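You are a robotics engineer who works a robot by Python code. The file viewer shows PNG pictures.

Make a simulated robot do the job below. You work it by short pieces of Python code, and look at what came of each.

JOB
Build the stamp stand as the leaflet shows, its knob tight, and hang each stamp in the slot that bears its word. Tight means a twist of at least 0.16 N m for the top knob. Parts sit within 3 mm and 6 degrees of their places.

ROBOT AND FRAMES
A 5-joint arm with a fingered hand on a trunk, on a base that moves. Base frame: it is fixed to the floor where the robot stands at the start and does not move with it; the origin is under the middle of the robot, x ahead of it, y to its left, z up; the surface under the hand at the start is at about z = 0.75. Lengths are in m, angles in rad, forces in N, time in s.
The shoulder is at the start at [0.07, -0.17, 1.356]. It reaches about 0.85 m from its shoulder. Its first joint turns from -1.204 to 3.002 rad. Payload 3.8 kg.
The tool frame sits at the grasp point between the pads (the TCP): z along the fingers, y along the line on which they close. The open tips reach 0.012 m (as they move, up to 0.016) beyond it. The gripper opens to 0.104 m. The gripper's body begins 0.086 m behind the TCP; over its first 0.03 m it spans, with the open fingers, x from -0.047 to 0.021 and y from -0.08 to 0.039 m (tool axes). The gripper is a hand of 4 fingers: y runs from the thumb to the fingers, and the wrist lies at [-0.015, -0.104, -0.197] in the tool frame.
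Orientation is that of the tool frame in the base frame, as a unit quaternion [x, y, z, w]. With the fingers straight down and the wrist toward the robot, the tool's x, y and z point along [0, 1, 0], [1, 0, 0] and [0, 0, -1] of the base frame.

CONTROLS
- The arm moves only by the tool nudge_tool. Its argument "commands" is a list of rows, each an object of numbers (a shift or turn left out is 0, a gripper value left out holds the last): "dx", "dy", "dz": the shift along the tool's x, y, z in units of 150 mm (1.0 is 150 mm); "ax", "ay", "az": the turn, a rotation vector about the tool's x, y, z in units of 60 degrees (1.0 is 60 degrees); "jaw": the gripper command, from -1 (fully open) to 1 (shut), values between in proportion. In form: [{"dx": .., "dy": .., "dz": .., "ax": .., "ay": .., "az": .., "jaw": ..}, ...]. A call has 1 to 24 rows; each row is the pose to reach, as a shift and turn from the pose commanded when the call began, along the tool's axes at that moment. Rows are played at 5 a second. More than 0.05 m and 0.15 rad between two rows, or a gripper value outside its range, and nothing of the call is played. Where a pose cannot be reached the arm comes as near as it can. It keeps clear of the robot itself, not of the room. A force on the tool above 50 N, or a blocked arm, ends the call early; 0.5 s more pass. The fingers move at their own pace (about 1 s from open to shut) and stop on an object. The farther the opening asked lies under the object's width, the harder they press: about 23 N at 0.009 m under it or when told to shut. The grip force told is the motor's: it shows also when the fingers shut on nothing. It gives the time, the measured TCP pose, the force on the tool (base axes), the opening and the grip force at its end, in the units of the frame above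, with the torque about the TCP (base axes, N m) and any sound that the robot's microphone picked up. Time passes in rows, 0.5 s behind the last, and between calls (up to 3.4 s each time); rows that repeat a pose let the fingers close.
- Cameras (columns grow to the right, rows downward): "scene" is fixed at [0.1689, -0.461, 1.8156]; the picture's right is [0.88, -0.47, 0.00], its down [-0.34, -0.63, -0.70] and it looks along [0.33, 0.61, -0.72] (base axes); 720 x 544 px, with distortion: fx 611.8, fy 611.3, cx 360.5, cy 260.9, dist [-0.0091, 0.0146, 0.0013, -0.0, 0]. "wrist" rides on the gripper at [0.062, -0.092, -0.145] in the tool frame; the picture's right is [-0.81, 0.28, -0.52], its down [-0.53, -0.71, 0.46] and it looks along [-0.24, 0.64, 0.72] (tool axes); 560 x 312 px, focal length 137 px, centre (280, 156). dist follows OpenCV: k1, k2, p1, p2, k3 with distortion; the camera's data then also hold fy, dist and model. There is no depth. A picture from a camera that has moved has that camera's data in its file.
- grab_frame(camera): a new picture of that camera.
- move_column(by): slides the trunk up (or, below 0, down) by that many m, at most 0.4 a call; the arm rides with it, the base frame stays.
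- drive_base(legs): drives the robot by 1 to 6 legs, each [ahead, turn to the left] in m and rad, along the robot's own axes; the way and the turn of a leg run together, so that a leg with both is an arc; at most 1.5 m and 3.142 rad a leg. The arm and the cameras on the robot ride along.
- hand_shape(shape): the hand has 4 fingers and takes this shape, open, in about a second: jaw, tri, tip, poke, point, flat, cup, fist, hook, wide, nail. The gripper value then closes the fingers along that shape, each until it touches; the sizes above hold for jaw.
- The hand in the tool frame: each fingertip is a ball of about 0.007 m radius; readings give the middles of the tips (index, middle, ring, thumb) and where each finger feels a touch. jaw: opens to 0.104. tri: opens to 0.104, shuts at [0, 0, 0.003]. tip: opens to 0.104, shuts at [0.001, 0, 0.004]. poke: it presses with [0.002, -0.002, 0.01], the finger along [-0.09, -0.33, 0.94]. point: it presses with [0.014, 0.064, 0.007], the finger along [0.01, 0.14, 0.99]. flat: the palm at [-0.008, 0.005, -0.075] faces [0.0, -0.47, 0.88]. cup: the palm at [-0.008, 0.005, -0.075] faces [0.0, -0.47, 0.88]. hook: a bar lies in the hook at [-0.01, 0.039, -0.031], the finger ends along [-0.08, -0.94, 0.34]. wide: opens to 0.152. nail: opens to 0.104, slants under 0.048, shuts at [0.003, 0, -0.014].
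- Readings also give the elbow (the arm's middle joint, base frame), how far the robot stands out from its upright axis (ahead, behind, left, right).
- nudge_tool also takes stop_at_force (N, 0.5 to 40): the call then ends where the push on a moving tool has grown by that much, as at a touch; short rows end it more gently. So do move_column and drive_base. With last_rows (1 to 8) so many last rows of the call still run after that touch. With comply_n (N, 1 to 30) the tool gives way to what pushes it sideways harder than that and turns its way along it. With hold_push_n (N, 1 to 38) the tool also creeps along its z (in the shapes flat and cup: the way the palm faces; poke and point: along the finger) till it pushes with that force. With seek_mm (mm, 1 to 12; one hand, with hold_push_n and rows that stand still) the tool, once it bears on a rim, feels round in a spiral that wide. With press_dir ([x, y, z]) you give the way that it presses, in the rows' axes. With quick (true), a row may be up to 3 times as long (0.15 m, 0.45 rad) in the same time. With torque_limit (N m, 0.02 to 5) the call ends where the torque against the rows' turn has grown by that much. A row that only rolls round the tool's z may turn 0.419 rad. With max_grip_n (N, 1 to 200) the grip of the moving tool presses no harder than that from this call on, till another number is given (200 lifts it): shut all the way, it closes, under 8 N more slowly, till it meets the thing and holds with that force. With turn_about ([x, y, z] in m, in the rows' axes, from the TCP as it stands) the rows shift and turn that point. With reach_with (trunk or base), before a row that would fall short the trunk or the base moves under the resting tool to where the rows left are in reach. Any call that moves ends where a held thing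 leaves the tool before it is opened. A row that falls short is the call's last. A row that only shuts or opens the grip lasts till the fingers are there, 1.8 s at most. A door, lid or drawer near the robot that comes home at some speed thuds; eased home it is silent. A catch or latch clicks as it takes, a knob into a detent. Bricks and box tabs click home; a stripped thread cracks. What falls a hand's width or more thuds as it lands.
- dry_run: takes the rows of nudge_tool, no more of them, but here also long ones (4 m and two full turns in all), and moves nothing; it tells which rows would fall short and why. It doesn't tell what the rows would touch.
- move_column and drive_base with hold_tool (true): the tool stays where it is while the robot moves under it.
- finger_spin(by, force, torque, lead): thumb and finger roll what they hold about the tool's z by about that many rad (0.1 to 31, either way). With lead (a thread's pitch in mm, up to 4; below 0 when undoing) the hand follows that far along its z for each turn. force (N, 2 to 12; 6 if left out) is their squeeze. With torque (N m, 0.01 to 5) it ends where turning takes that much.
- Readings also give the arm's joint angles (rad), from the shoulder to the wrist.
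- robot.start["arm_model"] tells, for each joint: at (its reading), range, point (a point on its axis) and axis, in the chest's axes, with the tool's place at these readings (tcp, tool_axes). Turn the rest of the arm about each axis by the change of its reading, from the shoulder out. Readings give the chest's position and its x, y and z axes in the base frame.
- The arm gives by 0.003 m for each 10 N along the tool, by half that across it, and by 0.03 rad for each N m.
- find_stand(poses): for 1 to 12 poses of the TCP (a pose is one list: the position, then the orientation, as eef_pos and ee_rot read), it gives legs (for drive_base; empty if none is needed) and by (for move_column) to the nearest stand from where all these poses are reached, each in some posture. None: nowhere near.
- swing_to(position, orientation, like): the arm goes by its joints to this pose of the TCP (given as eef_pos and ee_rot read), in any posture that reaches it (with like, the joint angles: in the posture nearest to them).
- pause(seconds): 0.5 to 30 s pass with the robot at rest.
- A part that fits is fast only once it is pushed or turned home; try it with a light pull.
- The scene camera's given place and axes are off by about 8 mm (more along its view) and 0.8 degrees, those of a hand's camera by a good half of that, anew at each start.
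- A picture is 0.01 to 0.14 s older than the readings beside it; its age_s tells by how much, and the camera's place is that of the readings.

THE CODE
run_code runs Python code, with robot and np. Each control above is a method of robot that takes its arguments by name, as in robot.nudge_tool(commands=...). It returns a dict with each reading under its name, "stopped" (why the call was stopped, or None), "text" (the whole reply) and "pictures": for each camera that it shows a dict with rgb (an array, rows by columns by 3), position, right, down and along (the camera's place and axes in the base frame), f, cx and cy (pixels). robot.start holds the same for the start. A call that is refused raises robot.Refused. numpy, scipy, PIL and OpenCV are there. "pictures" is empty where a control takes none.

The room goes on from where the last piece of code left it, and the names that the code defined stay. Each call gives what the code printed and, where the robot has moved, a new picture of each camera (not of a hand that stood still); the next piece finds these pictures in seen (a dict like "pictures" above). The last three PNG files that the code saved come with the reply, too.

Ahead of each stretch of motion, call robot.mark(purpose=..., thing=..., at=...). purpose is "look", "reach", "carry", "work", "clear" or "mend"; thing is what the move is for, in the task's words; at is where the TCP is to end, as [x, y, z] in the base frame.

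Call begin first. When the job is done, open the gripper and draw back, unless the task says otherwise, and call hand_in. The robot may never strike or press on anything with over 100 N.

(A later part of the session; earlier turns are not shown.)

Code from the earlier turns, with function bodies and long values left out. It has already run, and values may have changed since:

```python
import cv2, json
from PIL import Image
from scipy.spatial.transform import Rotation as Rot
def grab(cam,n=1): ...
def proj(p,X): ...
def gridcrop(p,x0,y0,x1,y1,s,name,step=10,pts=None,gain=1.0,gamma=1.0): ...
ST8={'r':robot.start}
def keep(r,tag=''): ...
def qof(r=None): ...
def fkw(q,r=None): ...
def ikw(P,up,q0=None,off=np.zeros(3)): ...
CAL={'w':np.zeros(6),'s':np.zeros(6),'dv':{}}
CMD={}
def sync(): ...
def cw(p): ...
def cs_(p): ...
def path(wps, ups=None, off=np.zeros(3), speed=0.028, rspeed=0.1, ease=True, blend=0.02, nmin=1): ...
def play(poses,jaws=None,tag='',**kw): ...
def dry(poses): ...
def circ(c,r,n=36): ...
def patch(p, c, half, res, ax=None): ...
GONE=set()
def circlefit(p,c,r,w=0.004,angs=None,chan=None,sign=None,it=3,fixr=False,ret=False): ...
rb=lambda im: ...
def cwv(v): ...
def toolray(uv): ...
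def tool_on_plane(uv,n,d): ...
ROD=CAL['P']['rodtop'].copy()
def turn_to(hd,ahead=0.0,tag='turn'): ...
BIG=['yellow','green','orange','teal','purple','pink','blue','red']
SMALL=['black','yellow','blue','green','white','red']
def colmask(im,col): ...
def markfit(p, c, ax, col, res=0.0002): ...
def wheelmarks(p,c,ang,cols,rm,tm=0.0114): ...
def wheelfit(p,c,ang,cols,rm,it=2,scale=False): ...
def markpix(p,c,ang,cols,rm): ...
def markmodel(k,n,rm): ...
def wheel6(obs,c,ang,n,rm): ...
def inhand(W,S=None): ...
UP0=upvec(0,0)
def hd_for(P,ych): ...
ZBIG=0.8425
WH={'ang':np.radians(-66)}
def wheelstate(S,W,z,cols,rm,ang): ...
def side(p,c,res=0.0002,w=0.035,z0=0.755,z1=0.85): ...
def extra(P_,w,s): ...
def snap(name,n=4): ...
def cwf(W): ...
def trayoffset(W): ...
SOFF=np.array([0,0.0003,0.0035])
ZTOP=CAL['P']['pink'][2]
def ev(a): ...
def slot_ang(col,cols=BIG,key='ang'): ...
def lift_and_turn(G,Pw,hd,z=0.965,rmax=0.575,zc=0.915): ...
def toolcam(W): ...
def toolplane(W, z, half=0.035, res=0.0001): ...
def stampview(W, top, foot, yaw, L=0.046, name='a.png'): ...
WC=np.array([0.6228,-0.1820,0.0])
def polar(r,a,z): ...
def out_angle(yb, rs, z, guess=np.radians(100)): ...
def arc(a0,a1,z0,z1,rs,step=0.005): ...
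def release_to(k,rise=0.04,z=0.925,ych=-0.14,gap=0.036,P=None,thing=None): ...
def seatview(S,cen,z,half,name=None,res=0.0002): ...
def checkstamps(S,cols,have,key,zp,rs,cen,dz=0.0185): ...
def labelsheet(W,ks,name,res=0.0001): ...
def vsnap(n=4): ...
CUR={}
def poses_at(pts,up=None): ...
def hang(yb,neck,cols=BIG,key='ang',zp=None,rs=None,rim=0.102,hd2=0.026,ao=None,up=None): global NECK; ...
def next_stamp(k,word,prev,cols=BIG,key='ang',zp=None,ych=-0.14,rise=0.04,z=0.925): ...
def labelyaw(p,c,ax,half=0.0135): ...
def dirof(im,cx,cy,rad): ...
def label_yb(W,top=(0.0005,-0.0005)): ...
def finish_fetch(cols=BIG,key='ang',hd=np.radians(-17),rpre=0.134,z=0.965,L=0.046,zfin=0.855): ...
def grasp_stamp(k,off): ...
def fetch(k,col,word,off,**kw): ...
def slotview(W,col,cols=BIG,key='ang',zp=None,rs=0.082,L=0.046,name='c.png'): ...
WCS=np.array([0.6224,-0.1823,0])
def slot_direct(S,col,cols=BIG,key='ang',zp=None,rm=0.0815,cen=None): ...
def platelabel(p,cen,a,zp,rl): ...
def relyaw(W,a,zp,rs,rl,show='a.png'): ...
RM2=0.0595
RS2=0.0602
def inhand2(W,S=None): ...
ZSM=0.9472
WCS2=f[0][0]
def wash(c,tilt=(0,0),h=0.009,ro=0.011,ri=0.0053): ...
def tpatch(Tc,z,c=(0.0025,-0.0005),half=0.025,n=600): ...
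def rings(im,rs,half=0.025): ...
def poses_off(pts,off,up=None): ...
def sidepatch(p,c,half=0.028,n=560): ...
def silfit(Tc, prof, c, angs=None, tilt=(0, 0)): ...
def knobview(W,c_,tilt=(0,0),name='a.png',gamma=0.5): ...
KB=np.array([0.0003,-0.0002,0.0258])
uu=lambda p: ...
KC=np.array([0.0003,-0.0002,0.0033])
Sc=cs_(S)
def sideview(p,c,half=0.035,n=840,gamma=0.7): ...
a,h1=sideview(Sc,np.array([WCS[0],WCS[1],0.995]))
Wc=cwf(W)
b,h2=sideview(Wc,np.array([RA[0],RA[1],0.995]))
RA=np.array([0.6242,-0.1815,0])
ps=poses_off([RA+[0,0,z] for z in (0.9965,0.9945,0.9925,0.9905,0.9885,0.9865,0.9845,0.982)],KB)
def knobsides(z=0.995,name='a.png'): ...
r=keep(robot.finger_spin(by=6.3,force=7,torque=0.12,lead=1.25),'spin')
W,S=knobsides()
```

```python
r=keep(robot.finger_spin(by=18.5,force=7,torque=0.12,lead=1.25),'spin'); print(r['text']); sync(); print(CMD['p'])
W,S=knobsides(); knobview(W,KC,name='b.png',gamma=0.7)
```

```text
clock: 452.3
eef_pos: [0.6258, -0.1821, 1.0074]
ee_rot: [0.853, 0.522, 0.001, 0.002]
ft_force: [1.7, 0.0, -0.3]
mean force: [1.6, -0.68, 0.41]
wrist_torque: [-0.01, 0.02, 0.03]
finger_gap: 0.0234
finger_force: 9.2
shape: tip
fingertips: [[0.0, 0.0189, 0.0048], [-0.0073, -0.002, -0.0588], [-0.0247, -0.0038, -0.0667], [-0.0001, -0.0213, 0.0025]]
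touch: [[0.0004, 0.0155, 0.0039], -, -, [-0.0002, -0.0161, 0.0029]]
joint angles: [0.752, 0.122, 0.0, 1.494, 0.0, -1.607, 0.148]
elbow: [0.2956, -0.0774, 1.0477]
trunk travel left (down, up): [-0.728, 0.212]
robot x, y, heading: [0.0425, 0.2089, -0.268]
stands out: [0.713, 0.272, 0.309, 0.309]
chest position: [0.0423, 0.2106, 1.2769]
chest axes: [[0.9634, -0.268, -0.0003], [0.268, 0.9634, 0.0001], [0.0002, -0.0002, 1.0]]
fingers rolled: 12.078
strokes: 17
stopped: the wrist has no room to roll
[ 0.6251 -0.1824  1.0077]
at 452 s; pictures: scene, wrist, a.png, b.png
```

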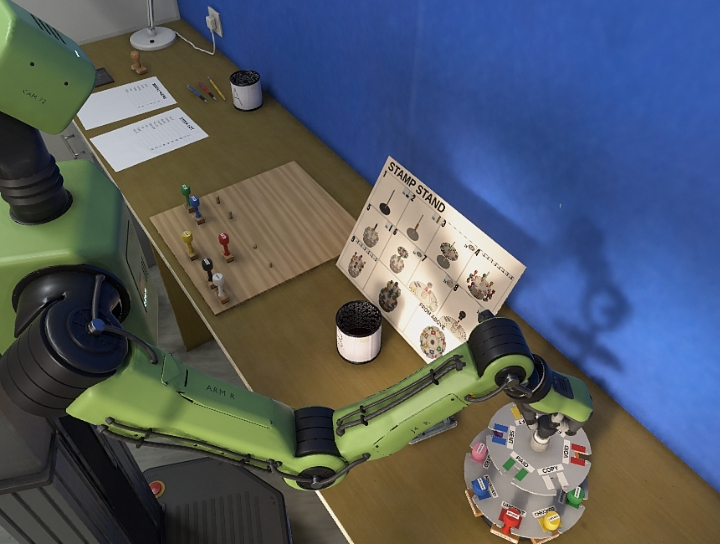

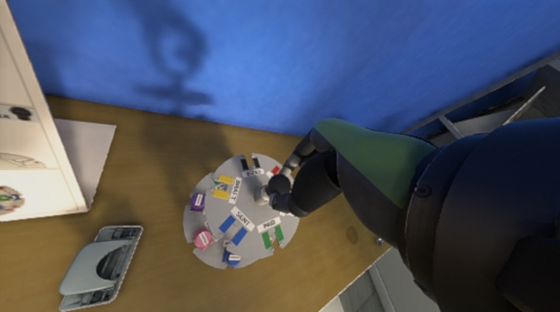

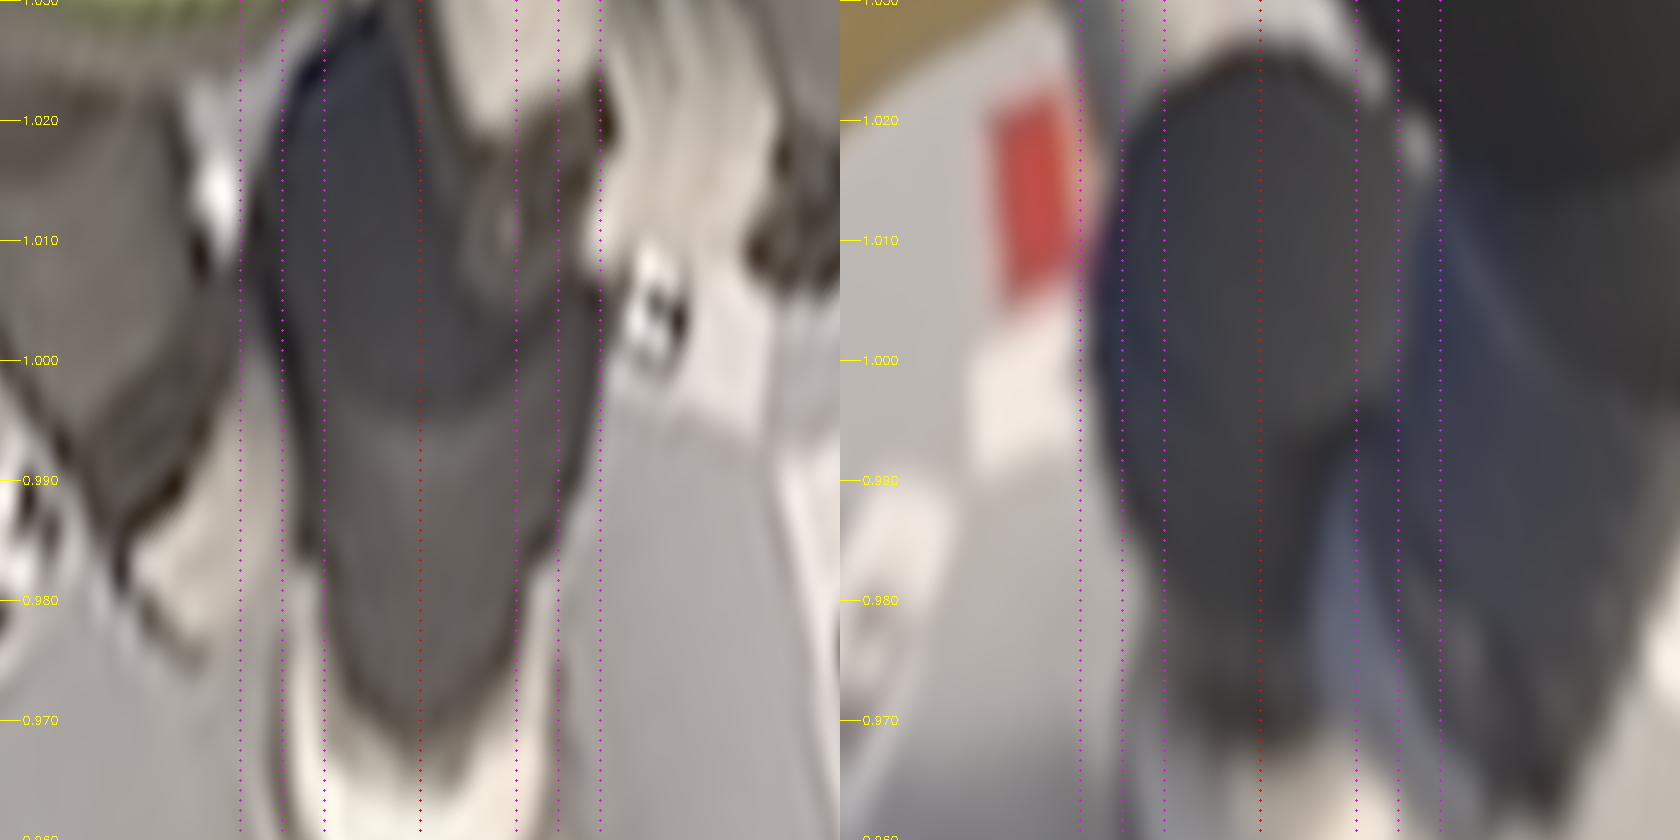

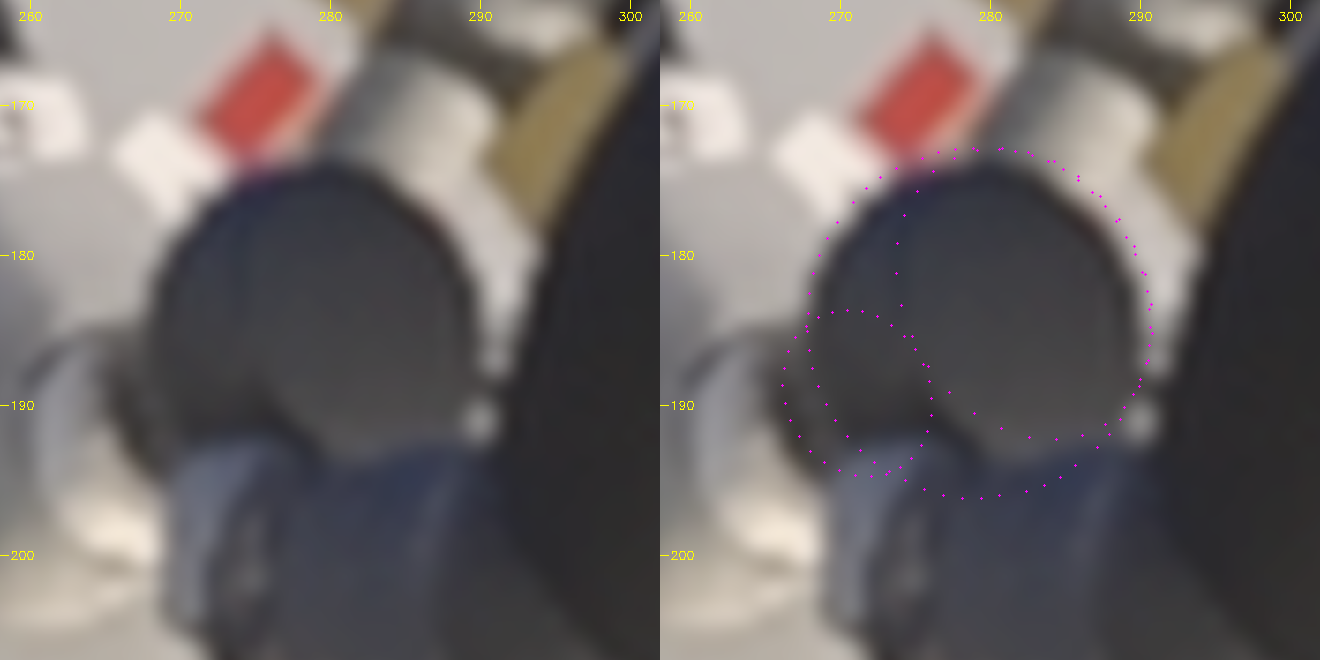

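```python
print(robot.start['arm_model'])
q0=np.array(qof()); p0,R0=fkw(q0); J=[]
for i in range(5):
    dq=np.zeros(5); dq[i]=1e-5; p1,R1=fkw(q0+dq)
    J.append(np.r_[R0.T@(p1+R1@KC-p0-R0@KC)/1e-5,R0.T@Rot.from_matrix(R1@R0.T).as_rotvec()/1e-5])
J=np.array(J).T; print(J)
from scipy.linalg import null_space
N=null_space(J[:4]); v=N[:,0]/(J[5]@N[:,0]); print('no x tilt: dq',v,'twist',J@v)
N=null_space(J[:3]); print((J@N)[3:])
```

```text
{'at': [-0.92485, 2.35462, 0.0, 2.39546, 0.0, -0.82467, 2.35445], 'range': [[-1.15192, 2.96706], [-0.40143, 2.56563], [0.0, 0.0], [0.03491, 2.51327], [0.0, 0.0], [-2.00713, 2.00713], [-3.00197, 3.00197]], 'point': [[0.0699, -0.1001, 0.0001], [0.0699, -0.1693, 0.0001], [0.1274, -0.2414, 0.0434], [0.2792, -0.4097, 0.1208], [0.3031, -0.3768, 0.0345], [0.3021, -0.2766, -0.1302], [0.3352, -0.2766, -0.1741]], 'axis': [[0.0, -1.0, 0.0002], [-0.602, 0.0002, 0.7985], [0.0, 0.0, 0.0], [0.5655, 0.7061, 0.4262], [0.0, 0.0, 0.0], [0.5655, 0.7061, 0.4262], [0.6019, -0.0001, -0.7986]], 'slides': [False, False, False, False, False, False, False], 'tcp': [0.4066, -0.2616, -0.3274], 'tool_axes': [[-0.0001, 1.0, -0.0002], [1.0, 0.0001, 0.0001], [0.0001, -0.0002, -1.0]]}
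[[ 0.0547 -0.6014  0.0358  0.0329  0.0374]
 [ 0.2677  0.0859  0.0411  0.197   0.0122]
 [-0.5965 -0.0391 -0.3436 -0.1049 -0.0092]
 [-0.9797 -0.1467 -0.9891 -0.9891 -0.    ]
 [ 0.2006 -0.7171  0.1178  0.1178  0.6018]
 [ 0.0002  0.6813 -0.0889 -0.0889  0.7986]]
no x tilt: dq [-0.0686  0.0718  0.0882 -0.0309  1.1973] twist [ 0.      0.     -0.     -0.      0.6621  1.    ]
[[-0.7218  0.0063]
 [-0.0063  0.5495]
 [-0.1403  0.8311]]
at 452 s; pictures: none, as the robot has not moved
```

```python
KP=np.array([0.0001,-0.0005,0.0035]); PK=CMD['p']+CMD['R']@KP+CMD['R']@np.array([0,0.0004,0]); print(PK)
def twist_poses(ths,P=None):
    q=qof(); out=[]
    for th in ths:
        q,ok,sv=ikw(PK if P is None else P,np.array([np.sin(th),0,-np.cos(th)]),q,KP); assert ok; out.append(fkw(q))
    return out
yawof=lambda R:np.degrees(np.arctan2(R[1,1],R[0,1]))
ps=twist_poses([0,0,0]+list(np.arange(1,9)*0.0165)); print([round(yawof(R),1) for p,R in ps]); dry(ps)
r=play(ps,1.0,'twist',max_grip_n=22,torque_limit=0.22); print(r['text'])
W,S=knobsides()
```

```text
[ 0.6251 -0.1823  1.0042]
[np.float64(-27.0), np.float64(-27.0), np.float64(-27.0), np.float64(-28.4), np.float64(-29.9), np.float64(-31.3), np.float64(-32.7), np.float64(-34.0), np.float64(-35.4), np.float64(-36.8), np.float64(-38.1)]
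dry: every row is in reach
t 455.0 pos [0.6261, -0.182, 1.0072] up_tool [ 0.129  0.001 -0.992] yaw -37.8 F [1.5, -0.8, 0.2] T [0.01, 0.05, 0.13] gap 0.0206 grip 22.3 stopped None
  >> ['touch: [[0.0013, 0.0155, 0.0032], -, -, [-0.002, -0.0159, 0.0016]]']
clock: 455.0
eef_pos: [0.6261, -0.182, 1.0072]
ee_rot: [0.896, 0.439, 0.058, -0.028]
ft_force: [1.5, -0.8, 0.2]
wrist_torque: [0.01, 0.05, 0.13]
finger_gap: 0.0206
finger_force: 22.3
shape: tip
fingertips: [[0.0017, 0.0187, 0.0045], [-0.0073, -0.002, -0.0588], [-0.0247, -0.0038, -0.0667], [-0.0033, -0.0194, 0.0022]]
touch: [[0.0013, 0.0155, 0.0032], -, -, [-0.002, -0.0159, 0.0016]]
joint angles: [0.731, 0.134, 0.0, 1.522, 0.0, -1.607, 0.375]
elbow: [0.29, -0.0796, 1.0465]
joints allow a turn about the tool's z of: [0.0, 0.0]
trunk travel left (down, up): [-0.728, 0.212]
robot x, y, heading: [0.0425, 0.2089, -0.268]
stands out: [0.711, 0.272, 0.309, 0.309]
chest position: [0.0426, 0.2104, 1.2769]
chest axes: [[0.9634, -0.268, -0.0006], [0.268, 0.9634, 0.0003], [0.0005, -0.0004, 1.0]]
at 455 s; pictures: scene, wrist, a.png
```

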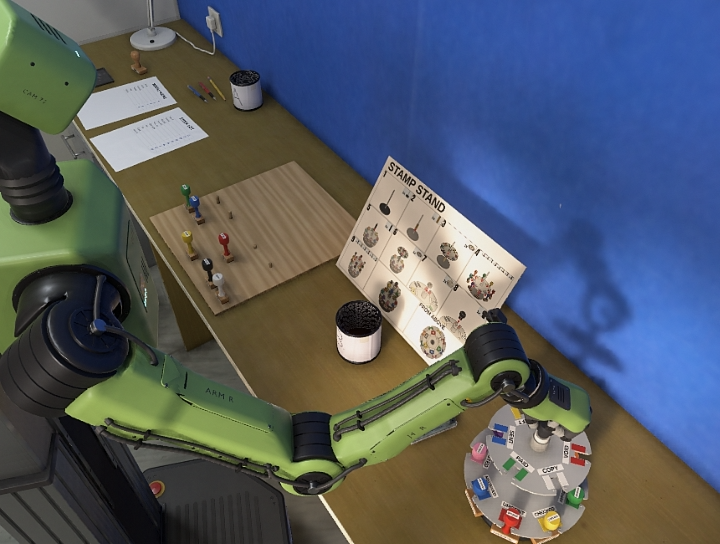

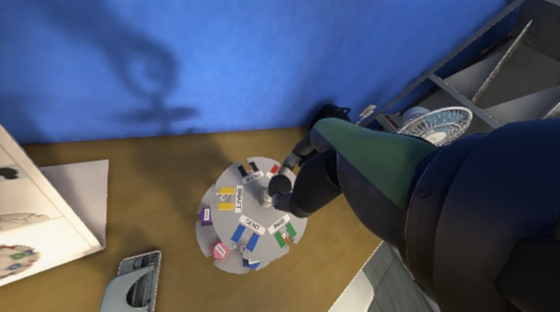

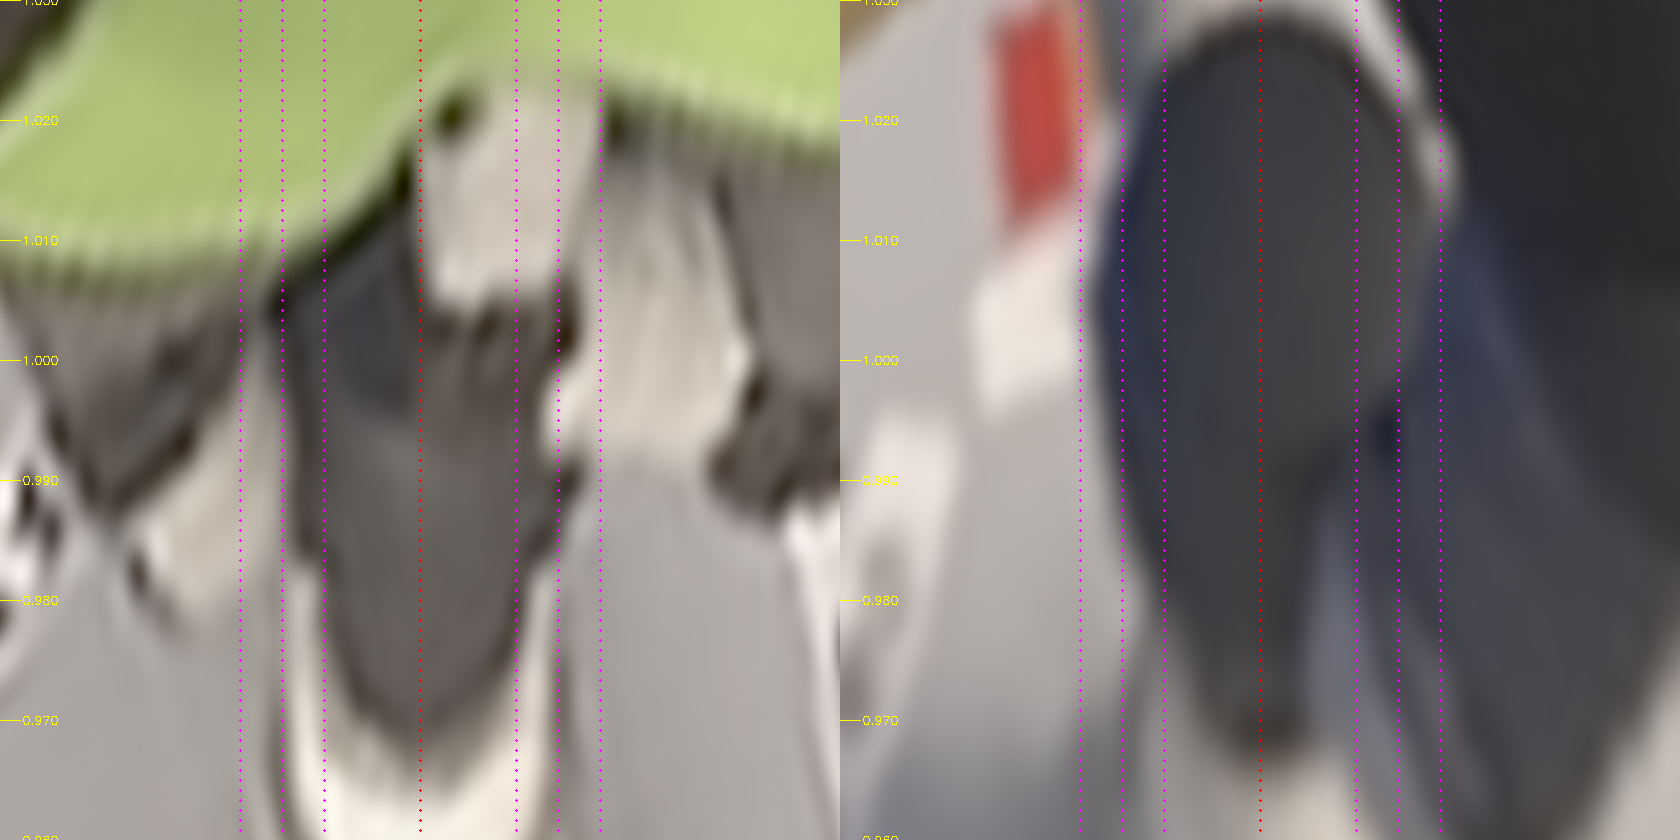

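```python
ps=twist_poses(0.132+np.arange(1,9)*0.0155); print([round(yawof(R),1) for p,R in ps]); dry(ps)
r=play(ps,None,'twist',torque_limit=0.13); print(r['text'])
W,S=knobsides()
```

```text
[np.float64(-39.3), np.float64(-40.5), np.float64(-41.7), np.float64(-42.9), np.float64(-44.1), np.float64(-45.2), np.float64(-46.3), np.float64(-47.4)]
dry: every row is in reach
t 456.7 pos [0.6258, -0.181, 1.0082] up_tool [ 0.184 -0.    -0.983] yaw -41.5 F [-2.0, -4.0, 0.9] T [-0.04, 0.04, 0.41] gap 0.0201 grip 22.3 stopped stopped in row 5: the torque grew by the amount asked; the commanded pose is now the measured one
  >> ['touch: [[-0.0015, 0.0152, 0.0043], -, -, [-0.0026, -0.0162, 0.0015]]', 'stopped in row 5: the torque grew by the amount asked; the commanded pose is now the measured one']
clock: 456.7
eef_pos: [0.6258, -0.181, 1.0082]
ee_rot: [0.908, 0.409, 0.084, -0.038]
ft_force: [-2.0, -4.0, 0.9]
wrist_torque: [-0.04, 0.04, 0.41]
finger_gap: 0.0201
finger_force: 22.3
shape: tip
fingertips: [[-0.0002, 0.0184, 0.0037], [-0.0073, -0.002, -0.0588], [-0.0247, -0.0038, -0.0667], [-0.0039, -0.0199, 0.0017]]
touch: [[-0.0015, 0.0152, 0.0043], -, -, [-0.0026, -0.0162, 0.0015]]
joint angles: [0.721, 0.134, 0.0, 1.534, 0.0, -1.597, 0.463]
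elbow: [0.2888, -0.0814, 1.042]
joints allow a turn about the tool's z of: [0.0, 0.0]
trunk travel left (down, up): [-0.728, 0.212]
robot x, y, heading: [0.0425, 0.2089, -0.27]
stands out: [0.71, 0.272, 0.309, 0.309]
chest position: [0.0408, 0.2102, 1.2761]
chest axes: [[0.9633, -0.2684, 0.0001], [0.2684, 0.9633, 0.0011], [-0.0004, -0.0011, 1.0]]
stopped in row 5: the torque grew by the amount asked; the commanded pose is now the measured one
at 457 s; pictures: scene, wrist, a.png
```

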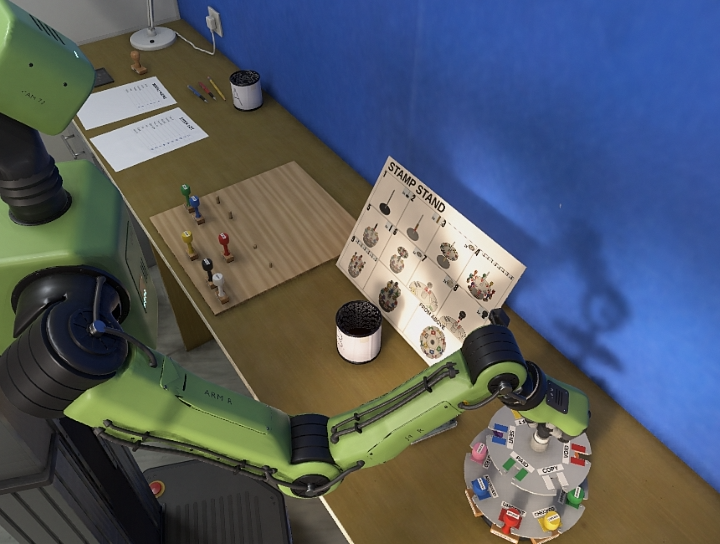

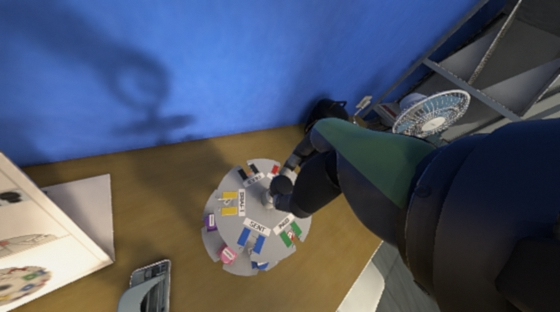

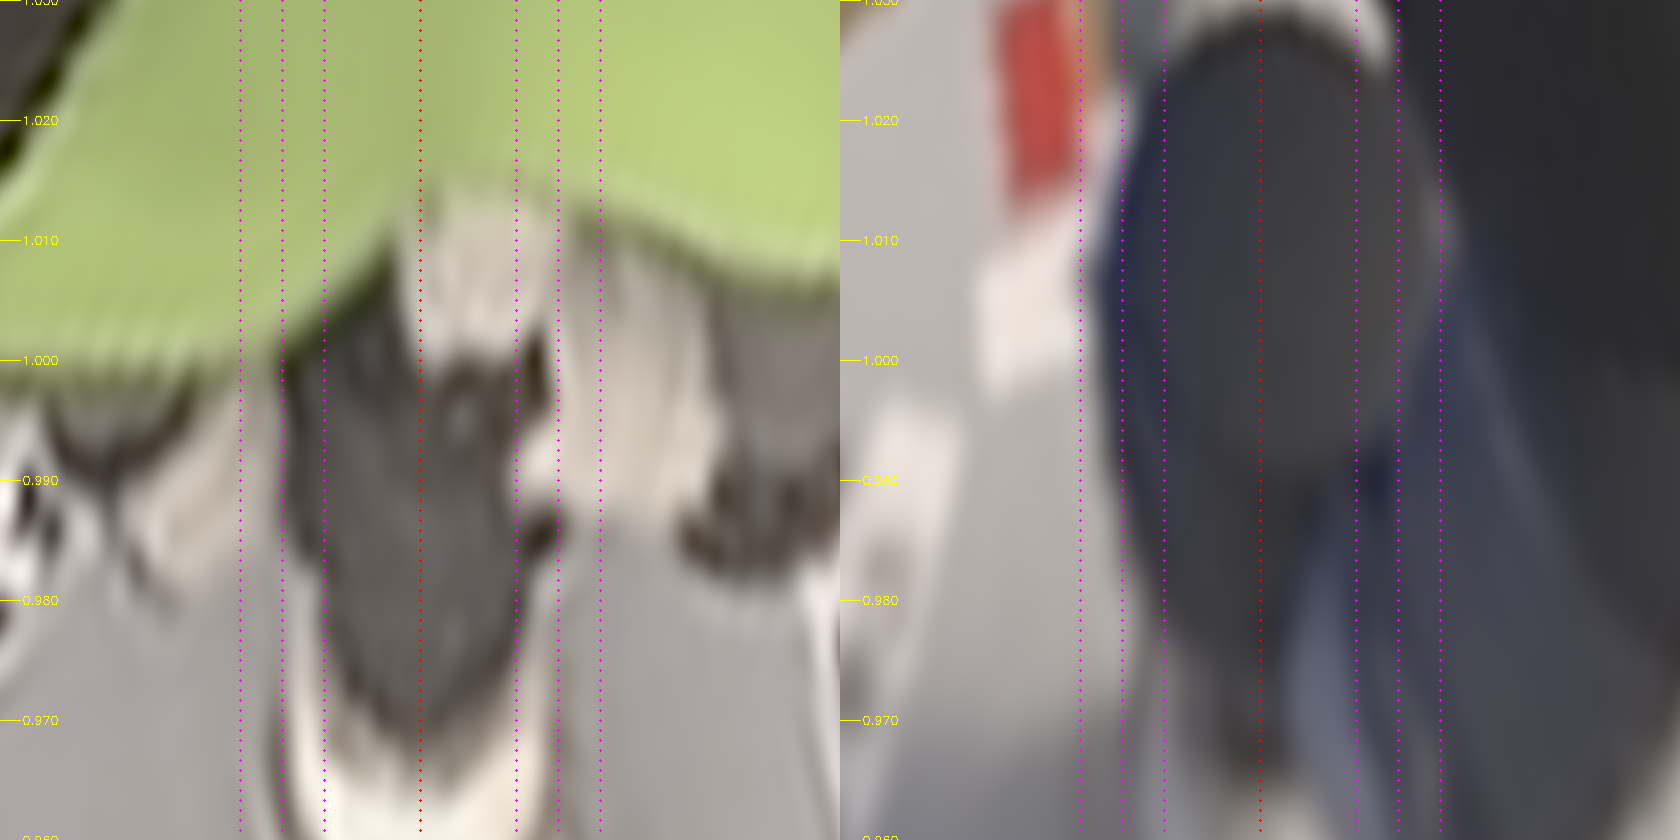

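```python
hd=release_to('yellowA',rise=0.045,z=1.02,ych=-0.14,gap=0.048,thing='top knob'); print(np.degrees(hd))
S=grab('scene',12); CUR['Sknob']=S; W=vsnap(6)
a,h1=sideview(cs_(S),np.array([WCS[0],WCS[1],0.99]))
Image.fromarray(np.hstack([a,gridcrop(S,455,385,605,535,840/150,None)])).save('a.png')
f=wheelstate(S,None,ZSM,SMALL,RM2,WH['ang2']); f2=wheelstate(S,None,ZBIG,BIG,0.0815,WH['ang']); print(f,f2)
```

```text
t 461.4 pos [0.4882, -0.0602, 1.02] up_tool [-0.003  0.003 -1.   ] yaw -12.2 F [0.1, 0.1, -0.7] T [0.0, 0.0, 0.01] gap 0.0476 grip 0.1 stopped None
76.24770247728854
  centre [ 0.6213 -0.1768  0.9472] ang 10.09 n 8 rms 0.0003
  no fit
[(array([ 0.6213, -0.1768,  0.9472]), np.float64(0.17604676248730033), 1, 8, np.float64(0.0003057118334707716), {(1, 1): array([ 0.6307, -0.1172,  0.9472]), (1, -1): array([ 0.6518, -0.1252,  0.9472]), (2, 1): array([ 0.5745, -0.1381,  0.9472]), (2, -1): array([ 0.5917, -0.124 ,  0.9472]), (3, 1): array([ 0.5647, -0.1982,  0.9472]), (3, -1): array([ 0.5608, -0.1761,  0.9472]), (5, 1): array([ 0.6679, -0.2149,  0.9472]), (5, -1): array([ 0.6515, -0.2296,  0.9472])})] []
at 461 s; pictures: scene, wrist, a.png
```

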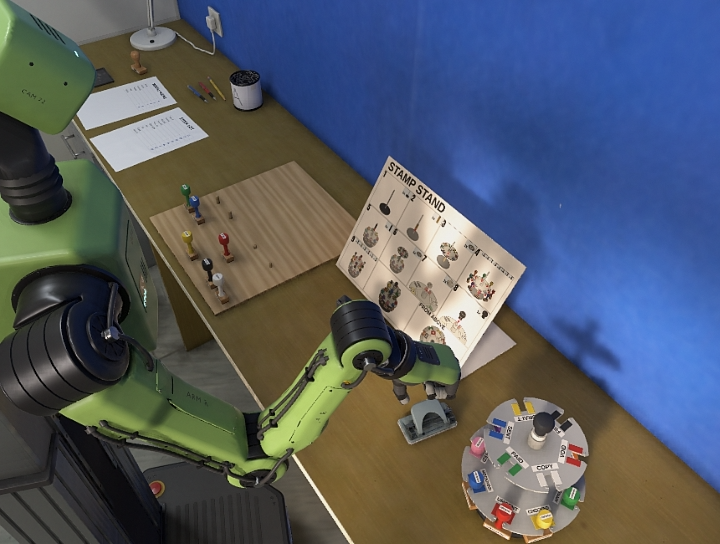

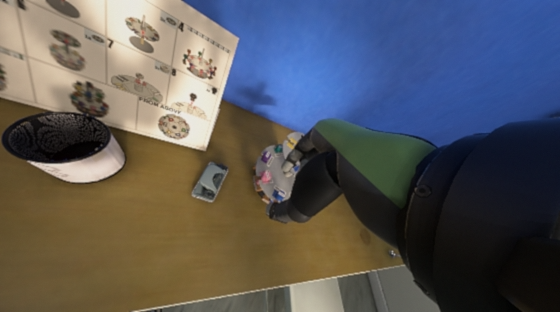

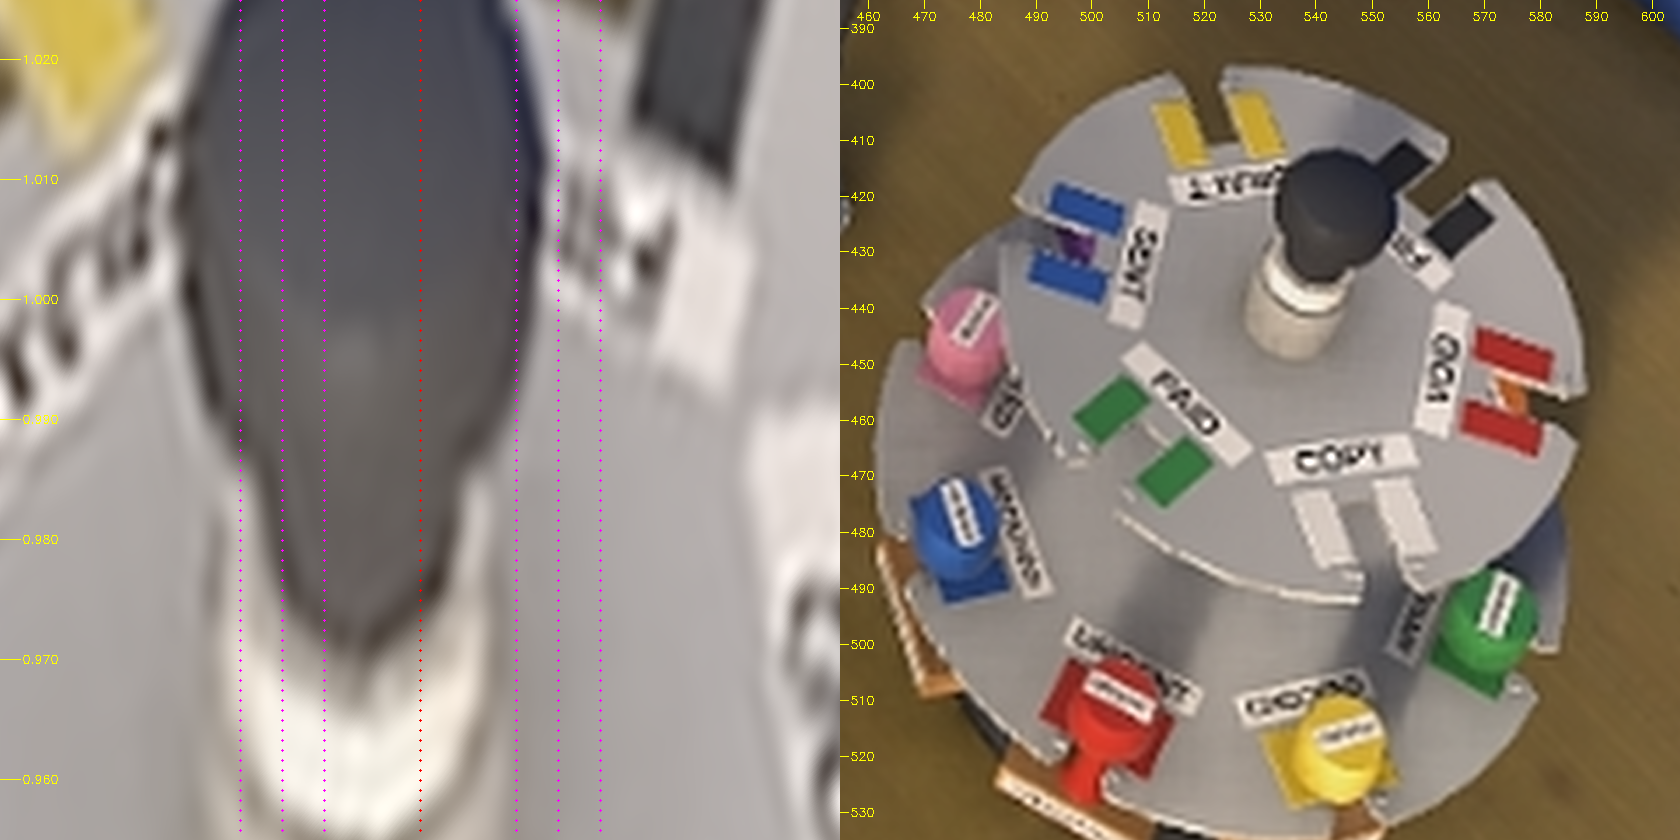

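```python
print(ROD,WC,WCS,WCS2)
S=grab('scene',16); CUR['Sknob']=S
ROD_old=ROD.copy(); ROD=ROD+np.array([-0.0013,0.0054,0])
f=wheelstate(S,None,ZSM,SMALL,RM2,np.radians(10.1)); WH['ang2']=f[0][1]; cen2=f[0][0]
for a0 in (-106,-108,-103):
    f2=wheelstate(S,None,ZBIG,BIG,0.0815,np.radians(a0))
Sc=cs_(S); c=np.array([cen2[0],cen2[1],0])
P=np.r_[circ(c+[0,0,0.979],0.0115,30),circ(c+[0,0,0.970],0.0115,30),circ(c+[0,0,0.979],0.008,20),circ(c+[0,0,1.009],0.0127,30),circ(c+[0,0,1.001],0.015,30)]
Image.fromarray(np.hstack([gridcrop(S,518,405,563,455,14,None),gridcrop(S,518,405,563,455,14,None,pts=proj(Sc,P))])).save('a.png')
im,X,_=patch(Sc,c+[0,0,ZBIG+0.0185],0.13,0.0003); Image.fromarray(np.clip(im*1.1,0,255).astype(np.uint8)).save('b.png')
```

```text
[ 0.6228 -0.1817  0.9921] [ 0.6228 -0.182   0.    ] [ 0.6224 -0.1823  0.    ] [ 0.6226 -0.1822  0.9472]
  centre [ 0.6213 -0.1768  0.9472] ang 10.09 n 8 rms 0.0003
  centre [ 0.6202 -0.1756  0.8425] ang -105.20 n 5 rms 0.0015
  centre [ 0.6208 -0.1763  0.8425] ang -105.91 n 4 rms 0.0018
  centre [ 0.6205 -0.1766  0.8425] ang -105.49 n 4 rms 0.0011
at 461 s; pictures: a.png, b.png
```

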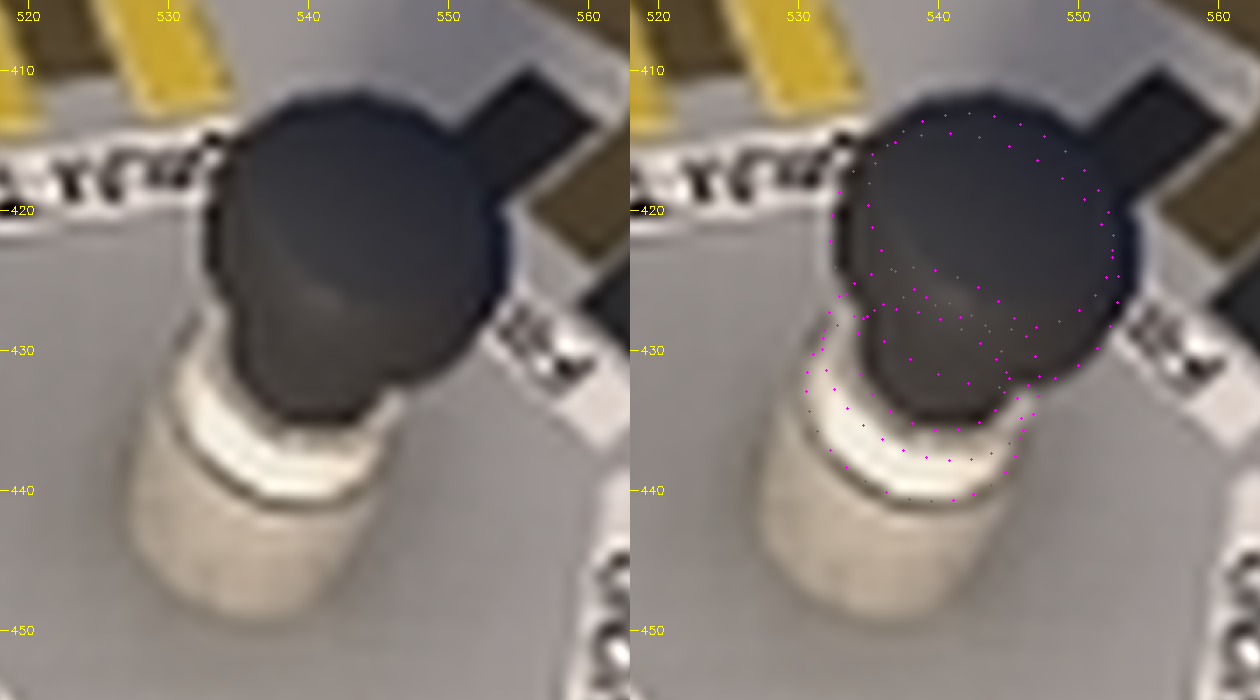

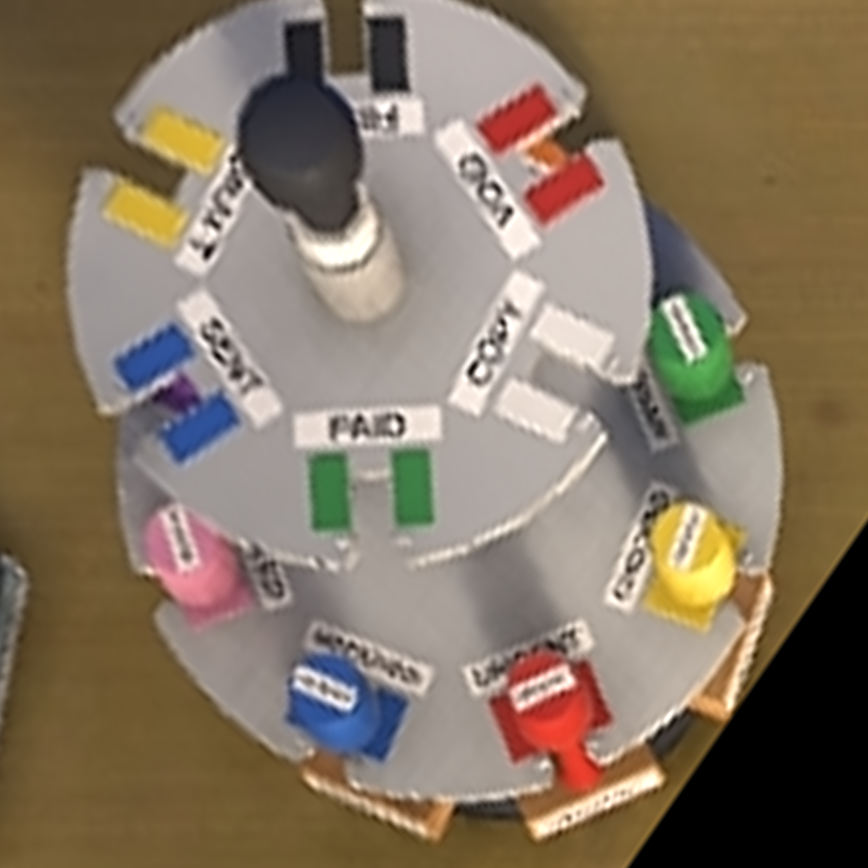

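```python
WC_old=WC.copy(); WC=np.array([0.6230,-0.1766,0.0]); WCS=np.array([0.6213,-0.1768,0]); WH['ang']=np.radians(-105.6)
def finish_fetch(cols=SMALL,key='ang2',hd=np.radians(-16),rpre=0.109,z=1.06,L=0.036,zfin=0.962,rmax=0.66):
    k,col,word=CUR['k'],CUR['col'],CUR['word']; G=CMD['p']+CMD['R']@SOFF
    GONE.add(k); ph=slot_ang(col,cols,key); print('slot at',np.degrees(ph))
    robot.mark(purpose='carry',thing=word+' stamp',at=[float(x) for x in polar(RS2,np.radians(100),zfin)])
    lift_and_turn(G,polar(rpre,ph,0),hd,z=z,rmax=rmax)
    W=vsnap(6); S=grab('scene',4); CUR.update(W=W,S=S); CUR['ym']=label_yb(W); print('yb expected %.1f measured %.1f'%(np.degrees(CUR['yb']),np.degrees(CUR['ym'])),ST8['r']['fingertips'])
    stampview(W,(0.0005,-0.0005),(0.0005,-0.0005),CUR['ym'],L=L)
P=CAL['P']['yellowA']; robot.mark(purpose='reach',thing='DRAFT stamp',at=[float(P[0]),float(P[1]),0.832])
r=keep(robot.hand_shape(shape='tri'),'shape'); print(r['fingertips'],r['finger_gap'])
turn_to(hd)
W=vsnap(5); CUR['Wh']=W; off=trayoffset(W); print(off)
```

```text
[[0.0064, 0.0576, 0.0032], [-0.0081, 0.0566, 0.0041], [-0.025, -0.0069, -0.0552], [-0.0001, -0.0595, 0.002]] 0.0932
t 466.7 pos [0.3186, 0.6522, 1.021] up_tool [-0.002  0.    -1.   ] yaw 77.3 F [-0.5, 0.2, -0.2] T [-0.04, -0.02, 0.0] gap 0.098 grip 0.0 stopped None
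base [0.0424, 0.2093, 1.286] [0.0426, 0.211, 1.276] hd 73.72 gain 0.982
offsets [('yellowA', [-1.4, 0.1]), ('black', [-1.3, 0.3]), ('greenB', [-1.7, -0.9]), ('blueB1', [-1.4, -0.2]), ('redB2', [-2.0, 0.2])]
[-0.0014  0.0001  0.    ]
at 469 s; pictures: scene, wrist
```

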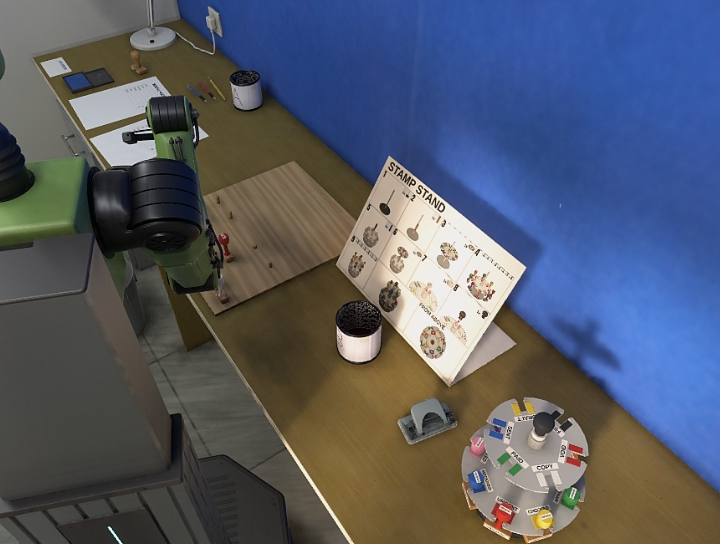

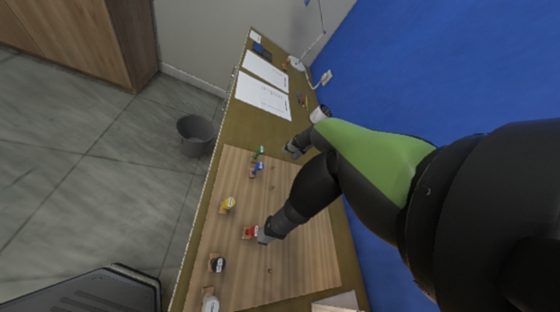

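```python
P=CAL['P']['yellowA']; G=np.array([P[0],P[1],ZTOP-0.0095]); dry(path([G+[0,0,0.045],G],UP0,SOFF,speed=0.02,blend=0.02))
fetch('yellowA','yellow','DRAFT',off)
```

```text
dry: every row is in reach
t 475.0 pos [0.295, 0.6651, 0.8328] up_tool [-0.002  0.004 -1.   ] yaw 81.2 F [0.0, 1.0, 0.2] T [0.04, 0.01, -0.02] gap 0.015 grip 6.4 stopped None
  >> ['mean force: [-0.03, -0.02, 0.17]', 'touch: [[0.0058, 0.009, 0.0043], [-0.0064, 0.01, 0.0043], -, [0.0001, -0.0122, 0.0028]]']
[[0.0093, 0.0127, 0.0039], [-0.0083, 0.0155, 0.0038], [-0.0249, -0.0071, -0.0612], [0.0002, -0.0168, 0.0029]]
slot at 70.08613041162656
t 477.8 pos [0.3216, 0.8075, 1.0644] up_tool [-0.    -0.002 -1.   ] yaw 83.1 F [-0.3, 0.5, -0.2] T [-0.01, -0.03, -0.04] gap 0.015 grip 6.1 stopped None
  >> ['touch: [[0.0067, 0.0085, 0.0045], [-0.0059, 0.0098, 0.0043], -, [0.0002, -0.0114, 0.0031]]']
t 482.3 pos [0.6438, -0.0538, 1.0642] up_tool [ 0.001  0.001 -1.   ] yaw -5.9 F [-0.1, 1.2, 0.0] T [-0.02, 0.0, 0.01] gap 0.0149 grip 7.2 stopped None
base [0.0385, 0.216, -0.262] [0.0423, 0.2109, 1.276] hd -14.88 gain 0.997
  >> ['touch: [[0.0069, 0.0097, 0.0035], [-0.0065, 0.0096, 0.0039], -, [0.0009, -0.0108, 0.0026]]']
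yb expected 15.5 measured 13.2 [[0.0093, 0.0127, 0.0039], [-0.0096, 0.0144, 0.004], [-0.0251, -0.0043, -0.0656], [0.0019, -0.0176, 0.0028]]
at 482 s; pictures: scene, wrist, a.png
```

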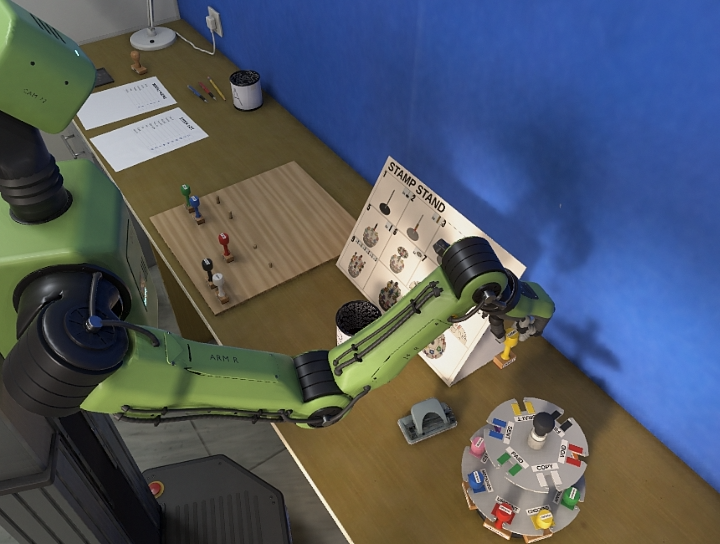

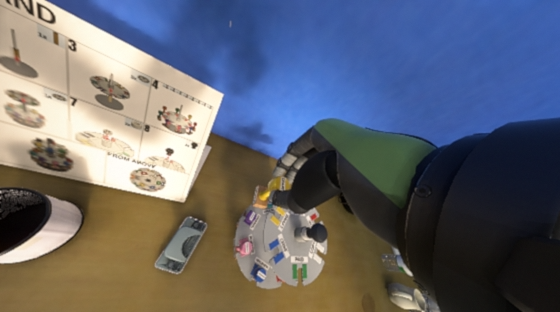

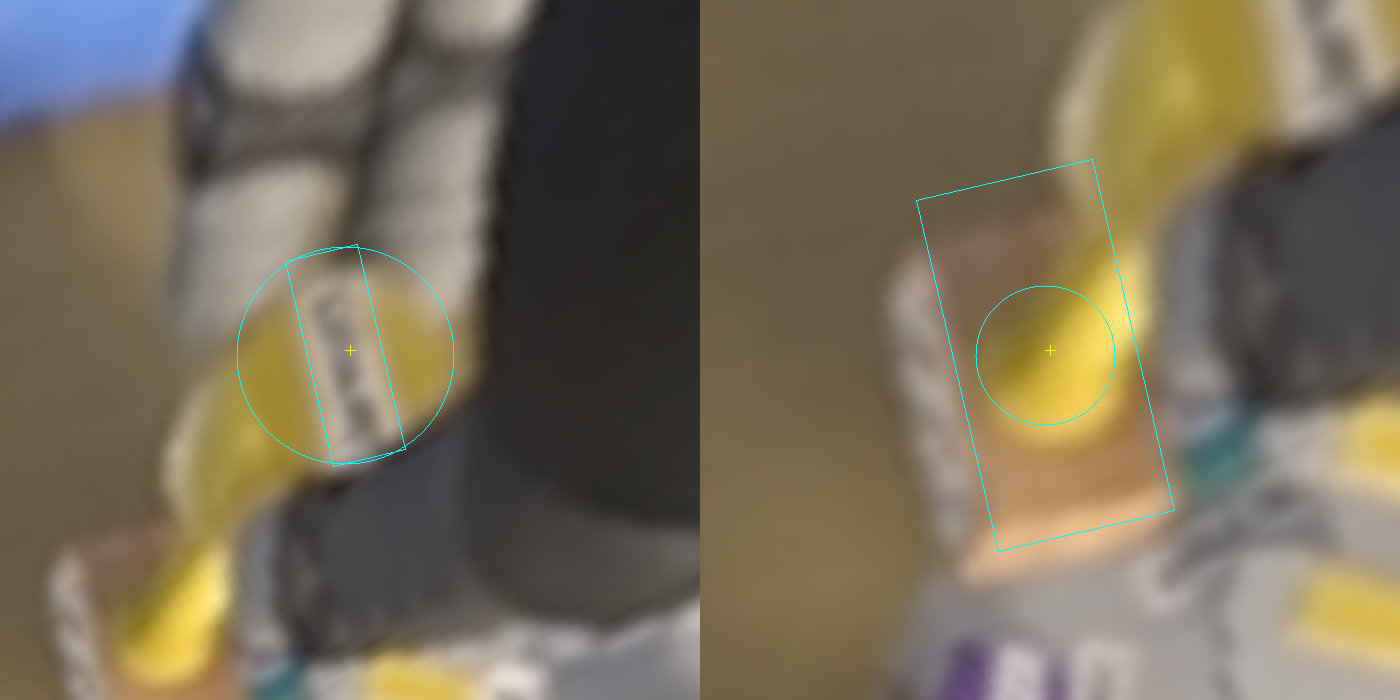

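```python
W=CUR['W']
f=wheelfit(cwf(W),[ROD[0],ROD[1],ZSM],WH['ang2'],SMALL,RM2,it=3); print(f[:5] if f else None)
f=wheelstate(CUR['S'],None,ZSM,SMALL,RM2,WH['ang2'])
Wc=cwf(W); im,X,_=patch(Wc,WC+[0,0,ZSM],0.1,0.00025); im=np.ascontiguousarray(np.clip(im,0,255).astype(np.uint8))
im=rings(im,(0.0544,0.08),half=0.1); Image.fromarray(im).save('a.png')
NECK=np.array([0,-0.0018,0.031]); print(np.degrees(out_angle(CUR['ym'],RS2,ZSM)[0]))
```

```text
(array([ 0.622 , -0.1755,  0.9472]), np.float64(0.17069180253775157), 1, 6, np.float64(0.0013416660491300063))
  centre [ 0.6213 -0.1768  0.9472] ang 10.11 n 8 rms 0.0003
86.17550451231435
at 482 s; pictures: a.png
```

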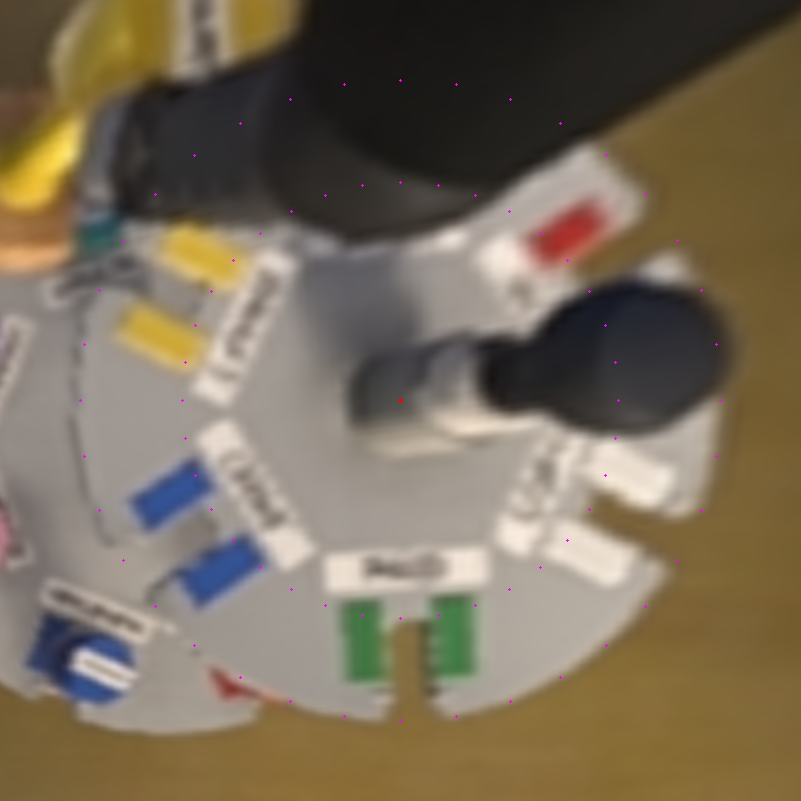

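```python
WC=np.array([0.6228,-0.1764,0.0])
UPK=dict(cols=SMALL,key='ang2',zp=ZSM,rs=RS2,rim=0.080,hd2=0.021)
ok=hang(np.radians(13.5),(0.0,-0.0018),**UPK); print(ok)
slotview(CUR['W2'],'yellow',SMALL,'ang2',ZSM,RS2,L=0.031)
```

```text
in 70.1 out 86.5
t 484.0 pos [0.6555, -0.0893, 0.9788] up_tool [ 0.  0. -1.] yaw -11.5 F [1.1, 0.9, 0.3] T [0.01, -0.05, 0.02] gap 0.0159 grip 6.4 stopped None
  >> ['touch: [[0.007, 0.0086, 0.0044], [-0.0062, 0.0114, 0.0044], -, [0.0017, -0.0116, 0.0032]]']
t 487.0 pos [0.6273, -0.1152, 0.9611] up_tool [-0.001  0.002 -1.   ] yaw -17.0 F [0.1, -0.6, -0.5] T [-0.01, 0.0, 0.0] gap 0.0147 grip 7.2 stopped None
  >> ['touch: [[0.0057, 0.0093, 0.0041], [-0.0058, 0.0104, 0.0039], -, [-0.0001, -0.0113, 0.0036]]']
r 0.0605 a 86.5 z 0.9292
  centre [ 0.6213 -0.1768  0.9472] ang 26.27 n 7 rms 0.0008
slot now 86.3
True
at 487 s; pictures: scene, wrist, b.png, c.png
```

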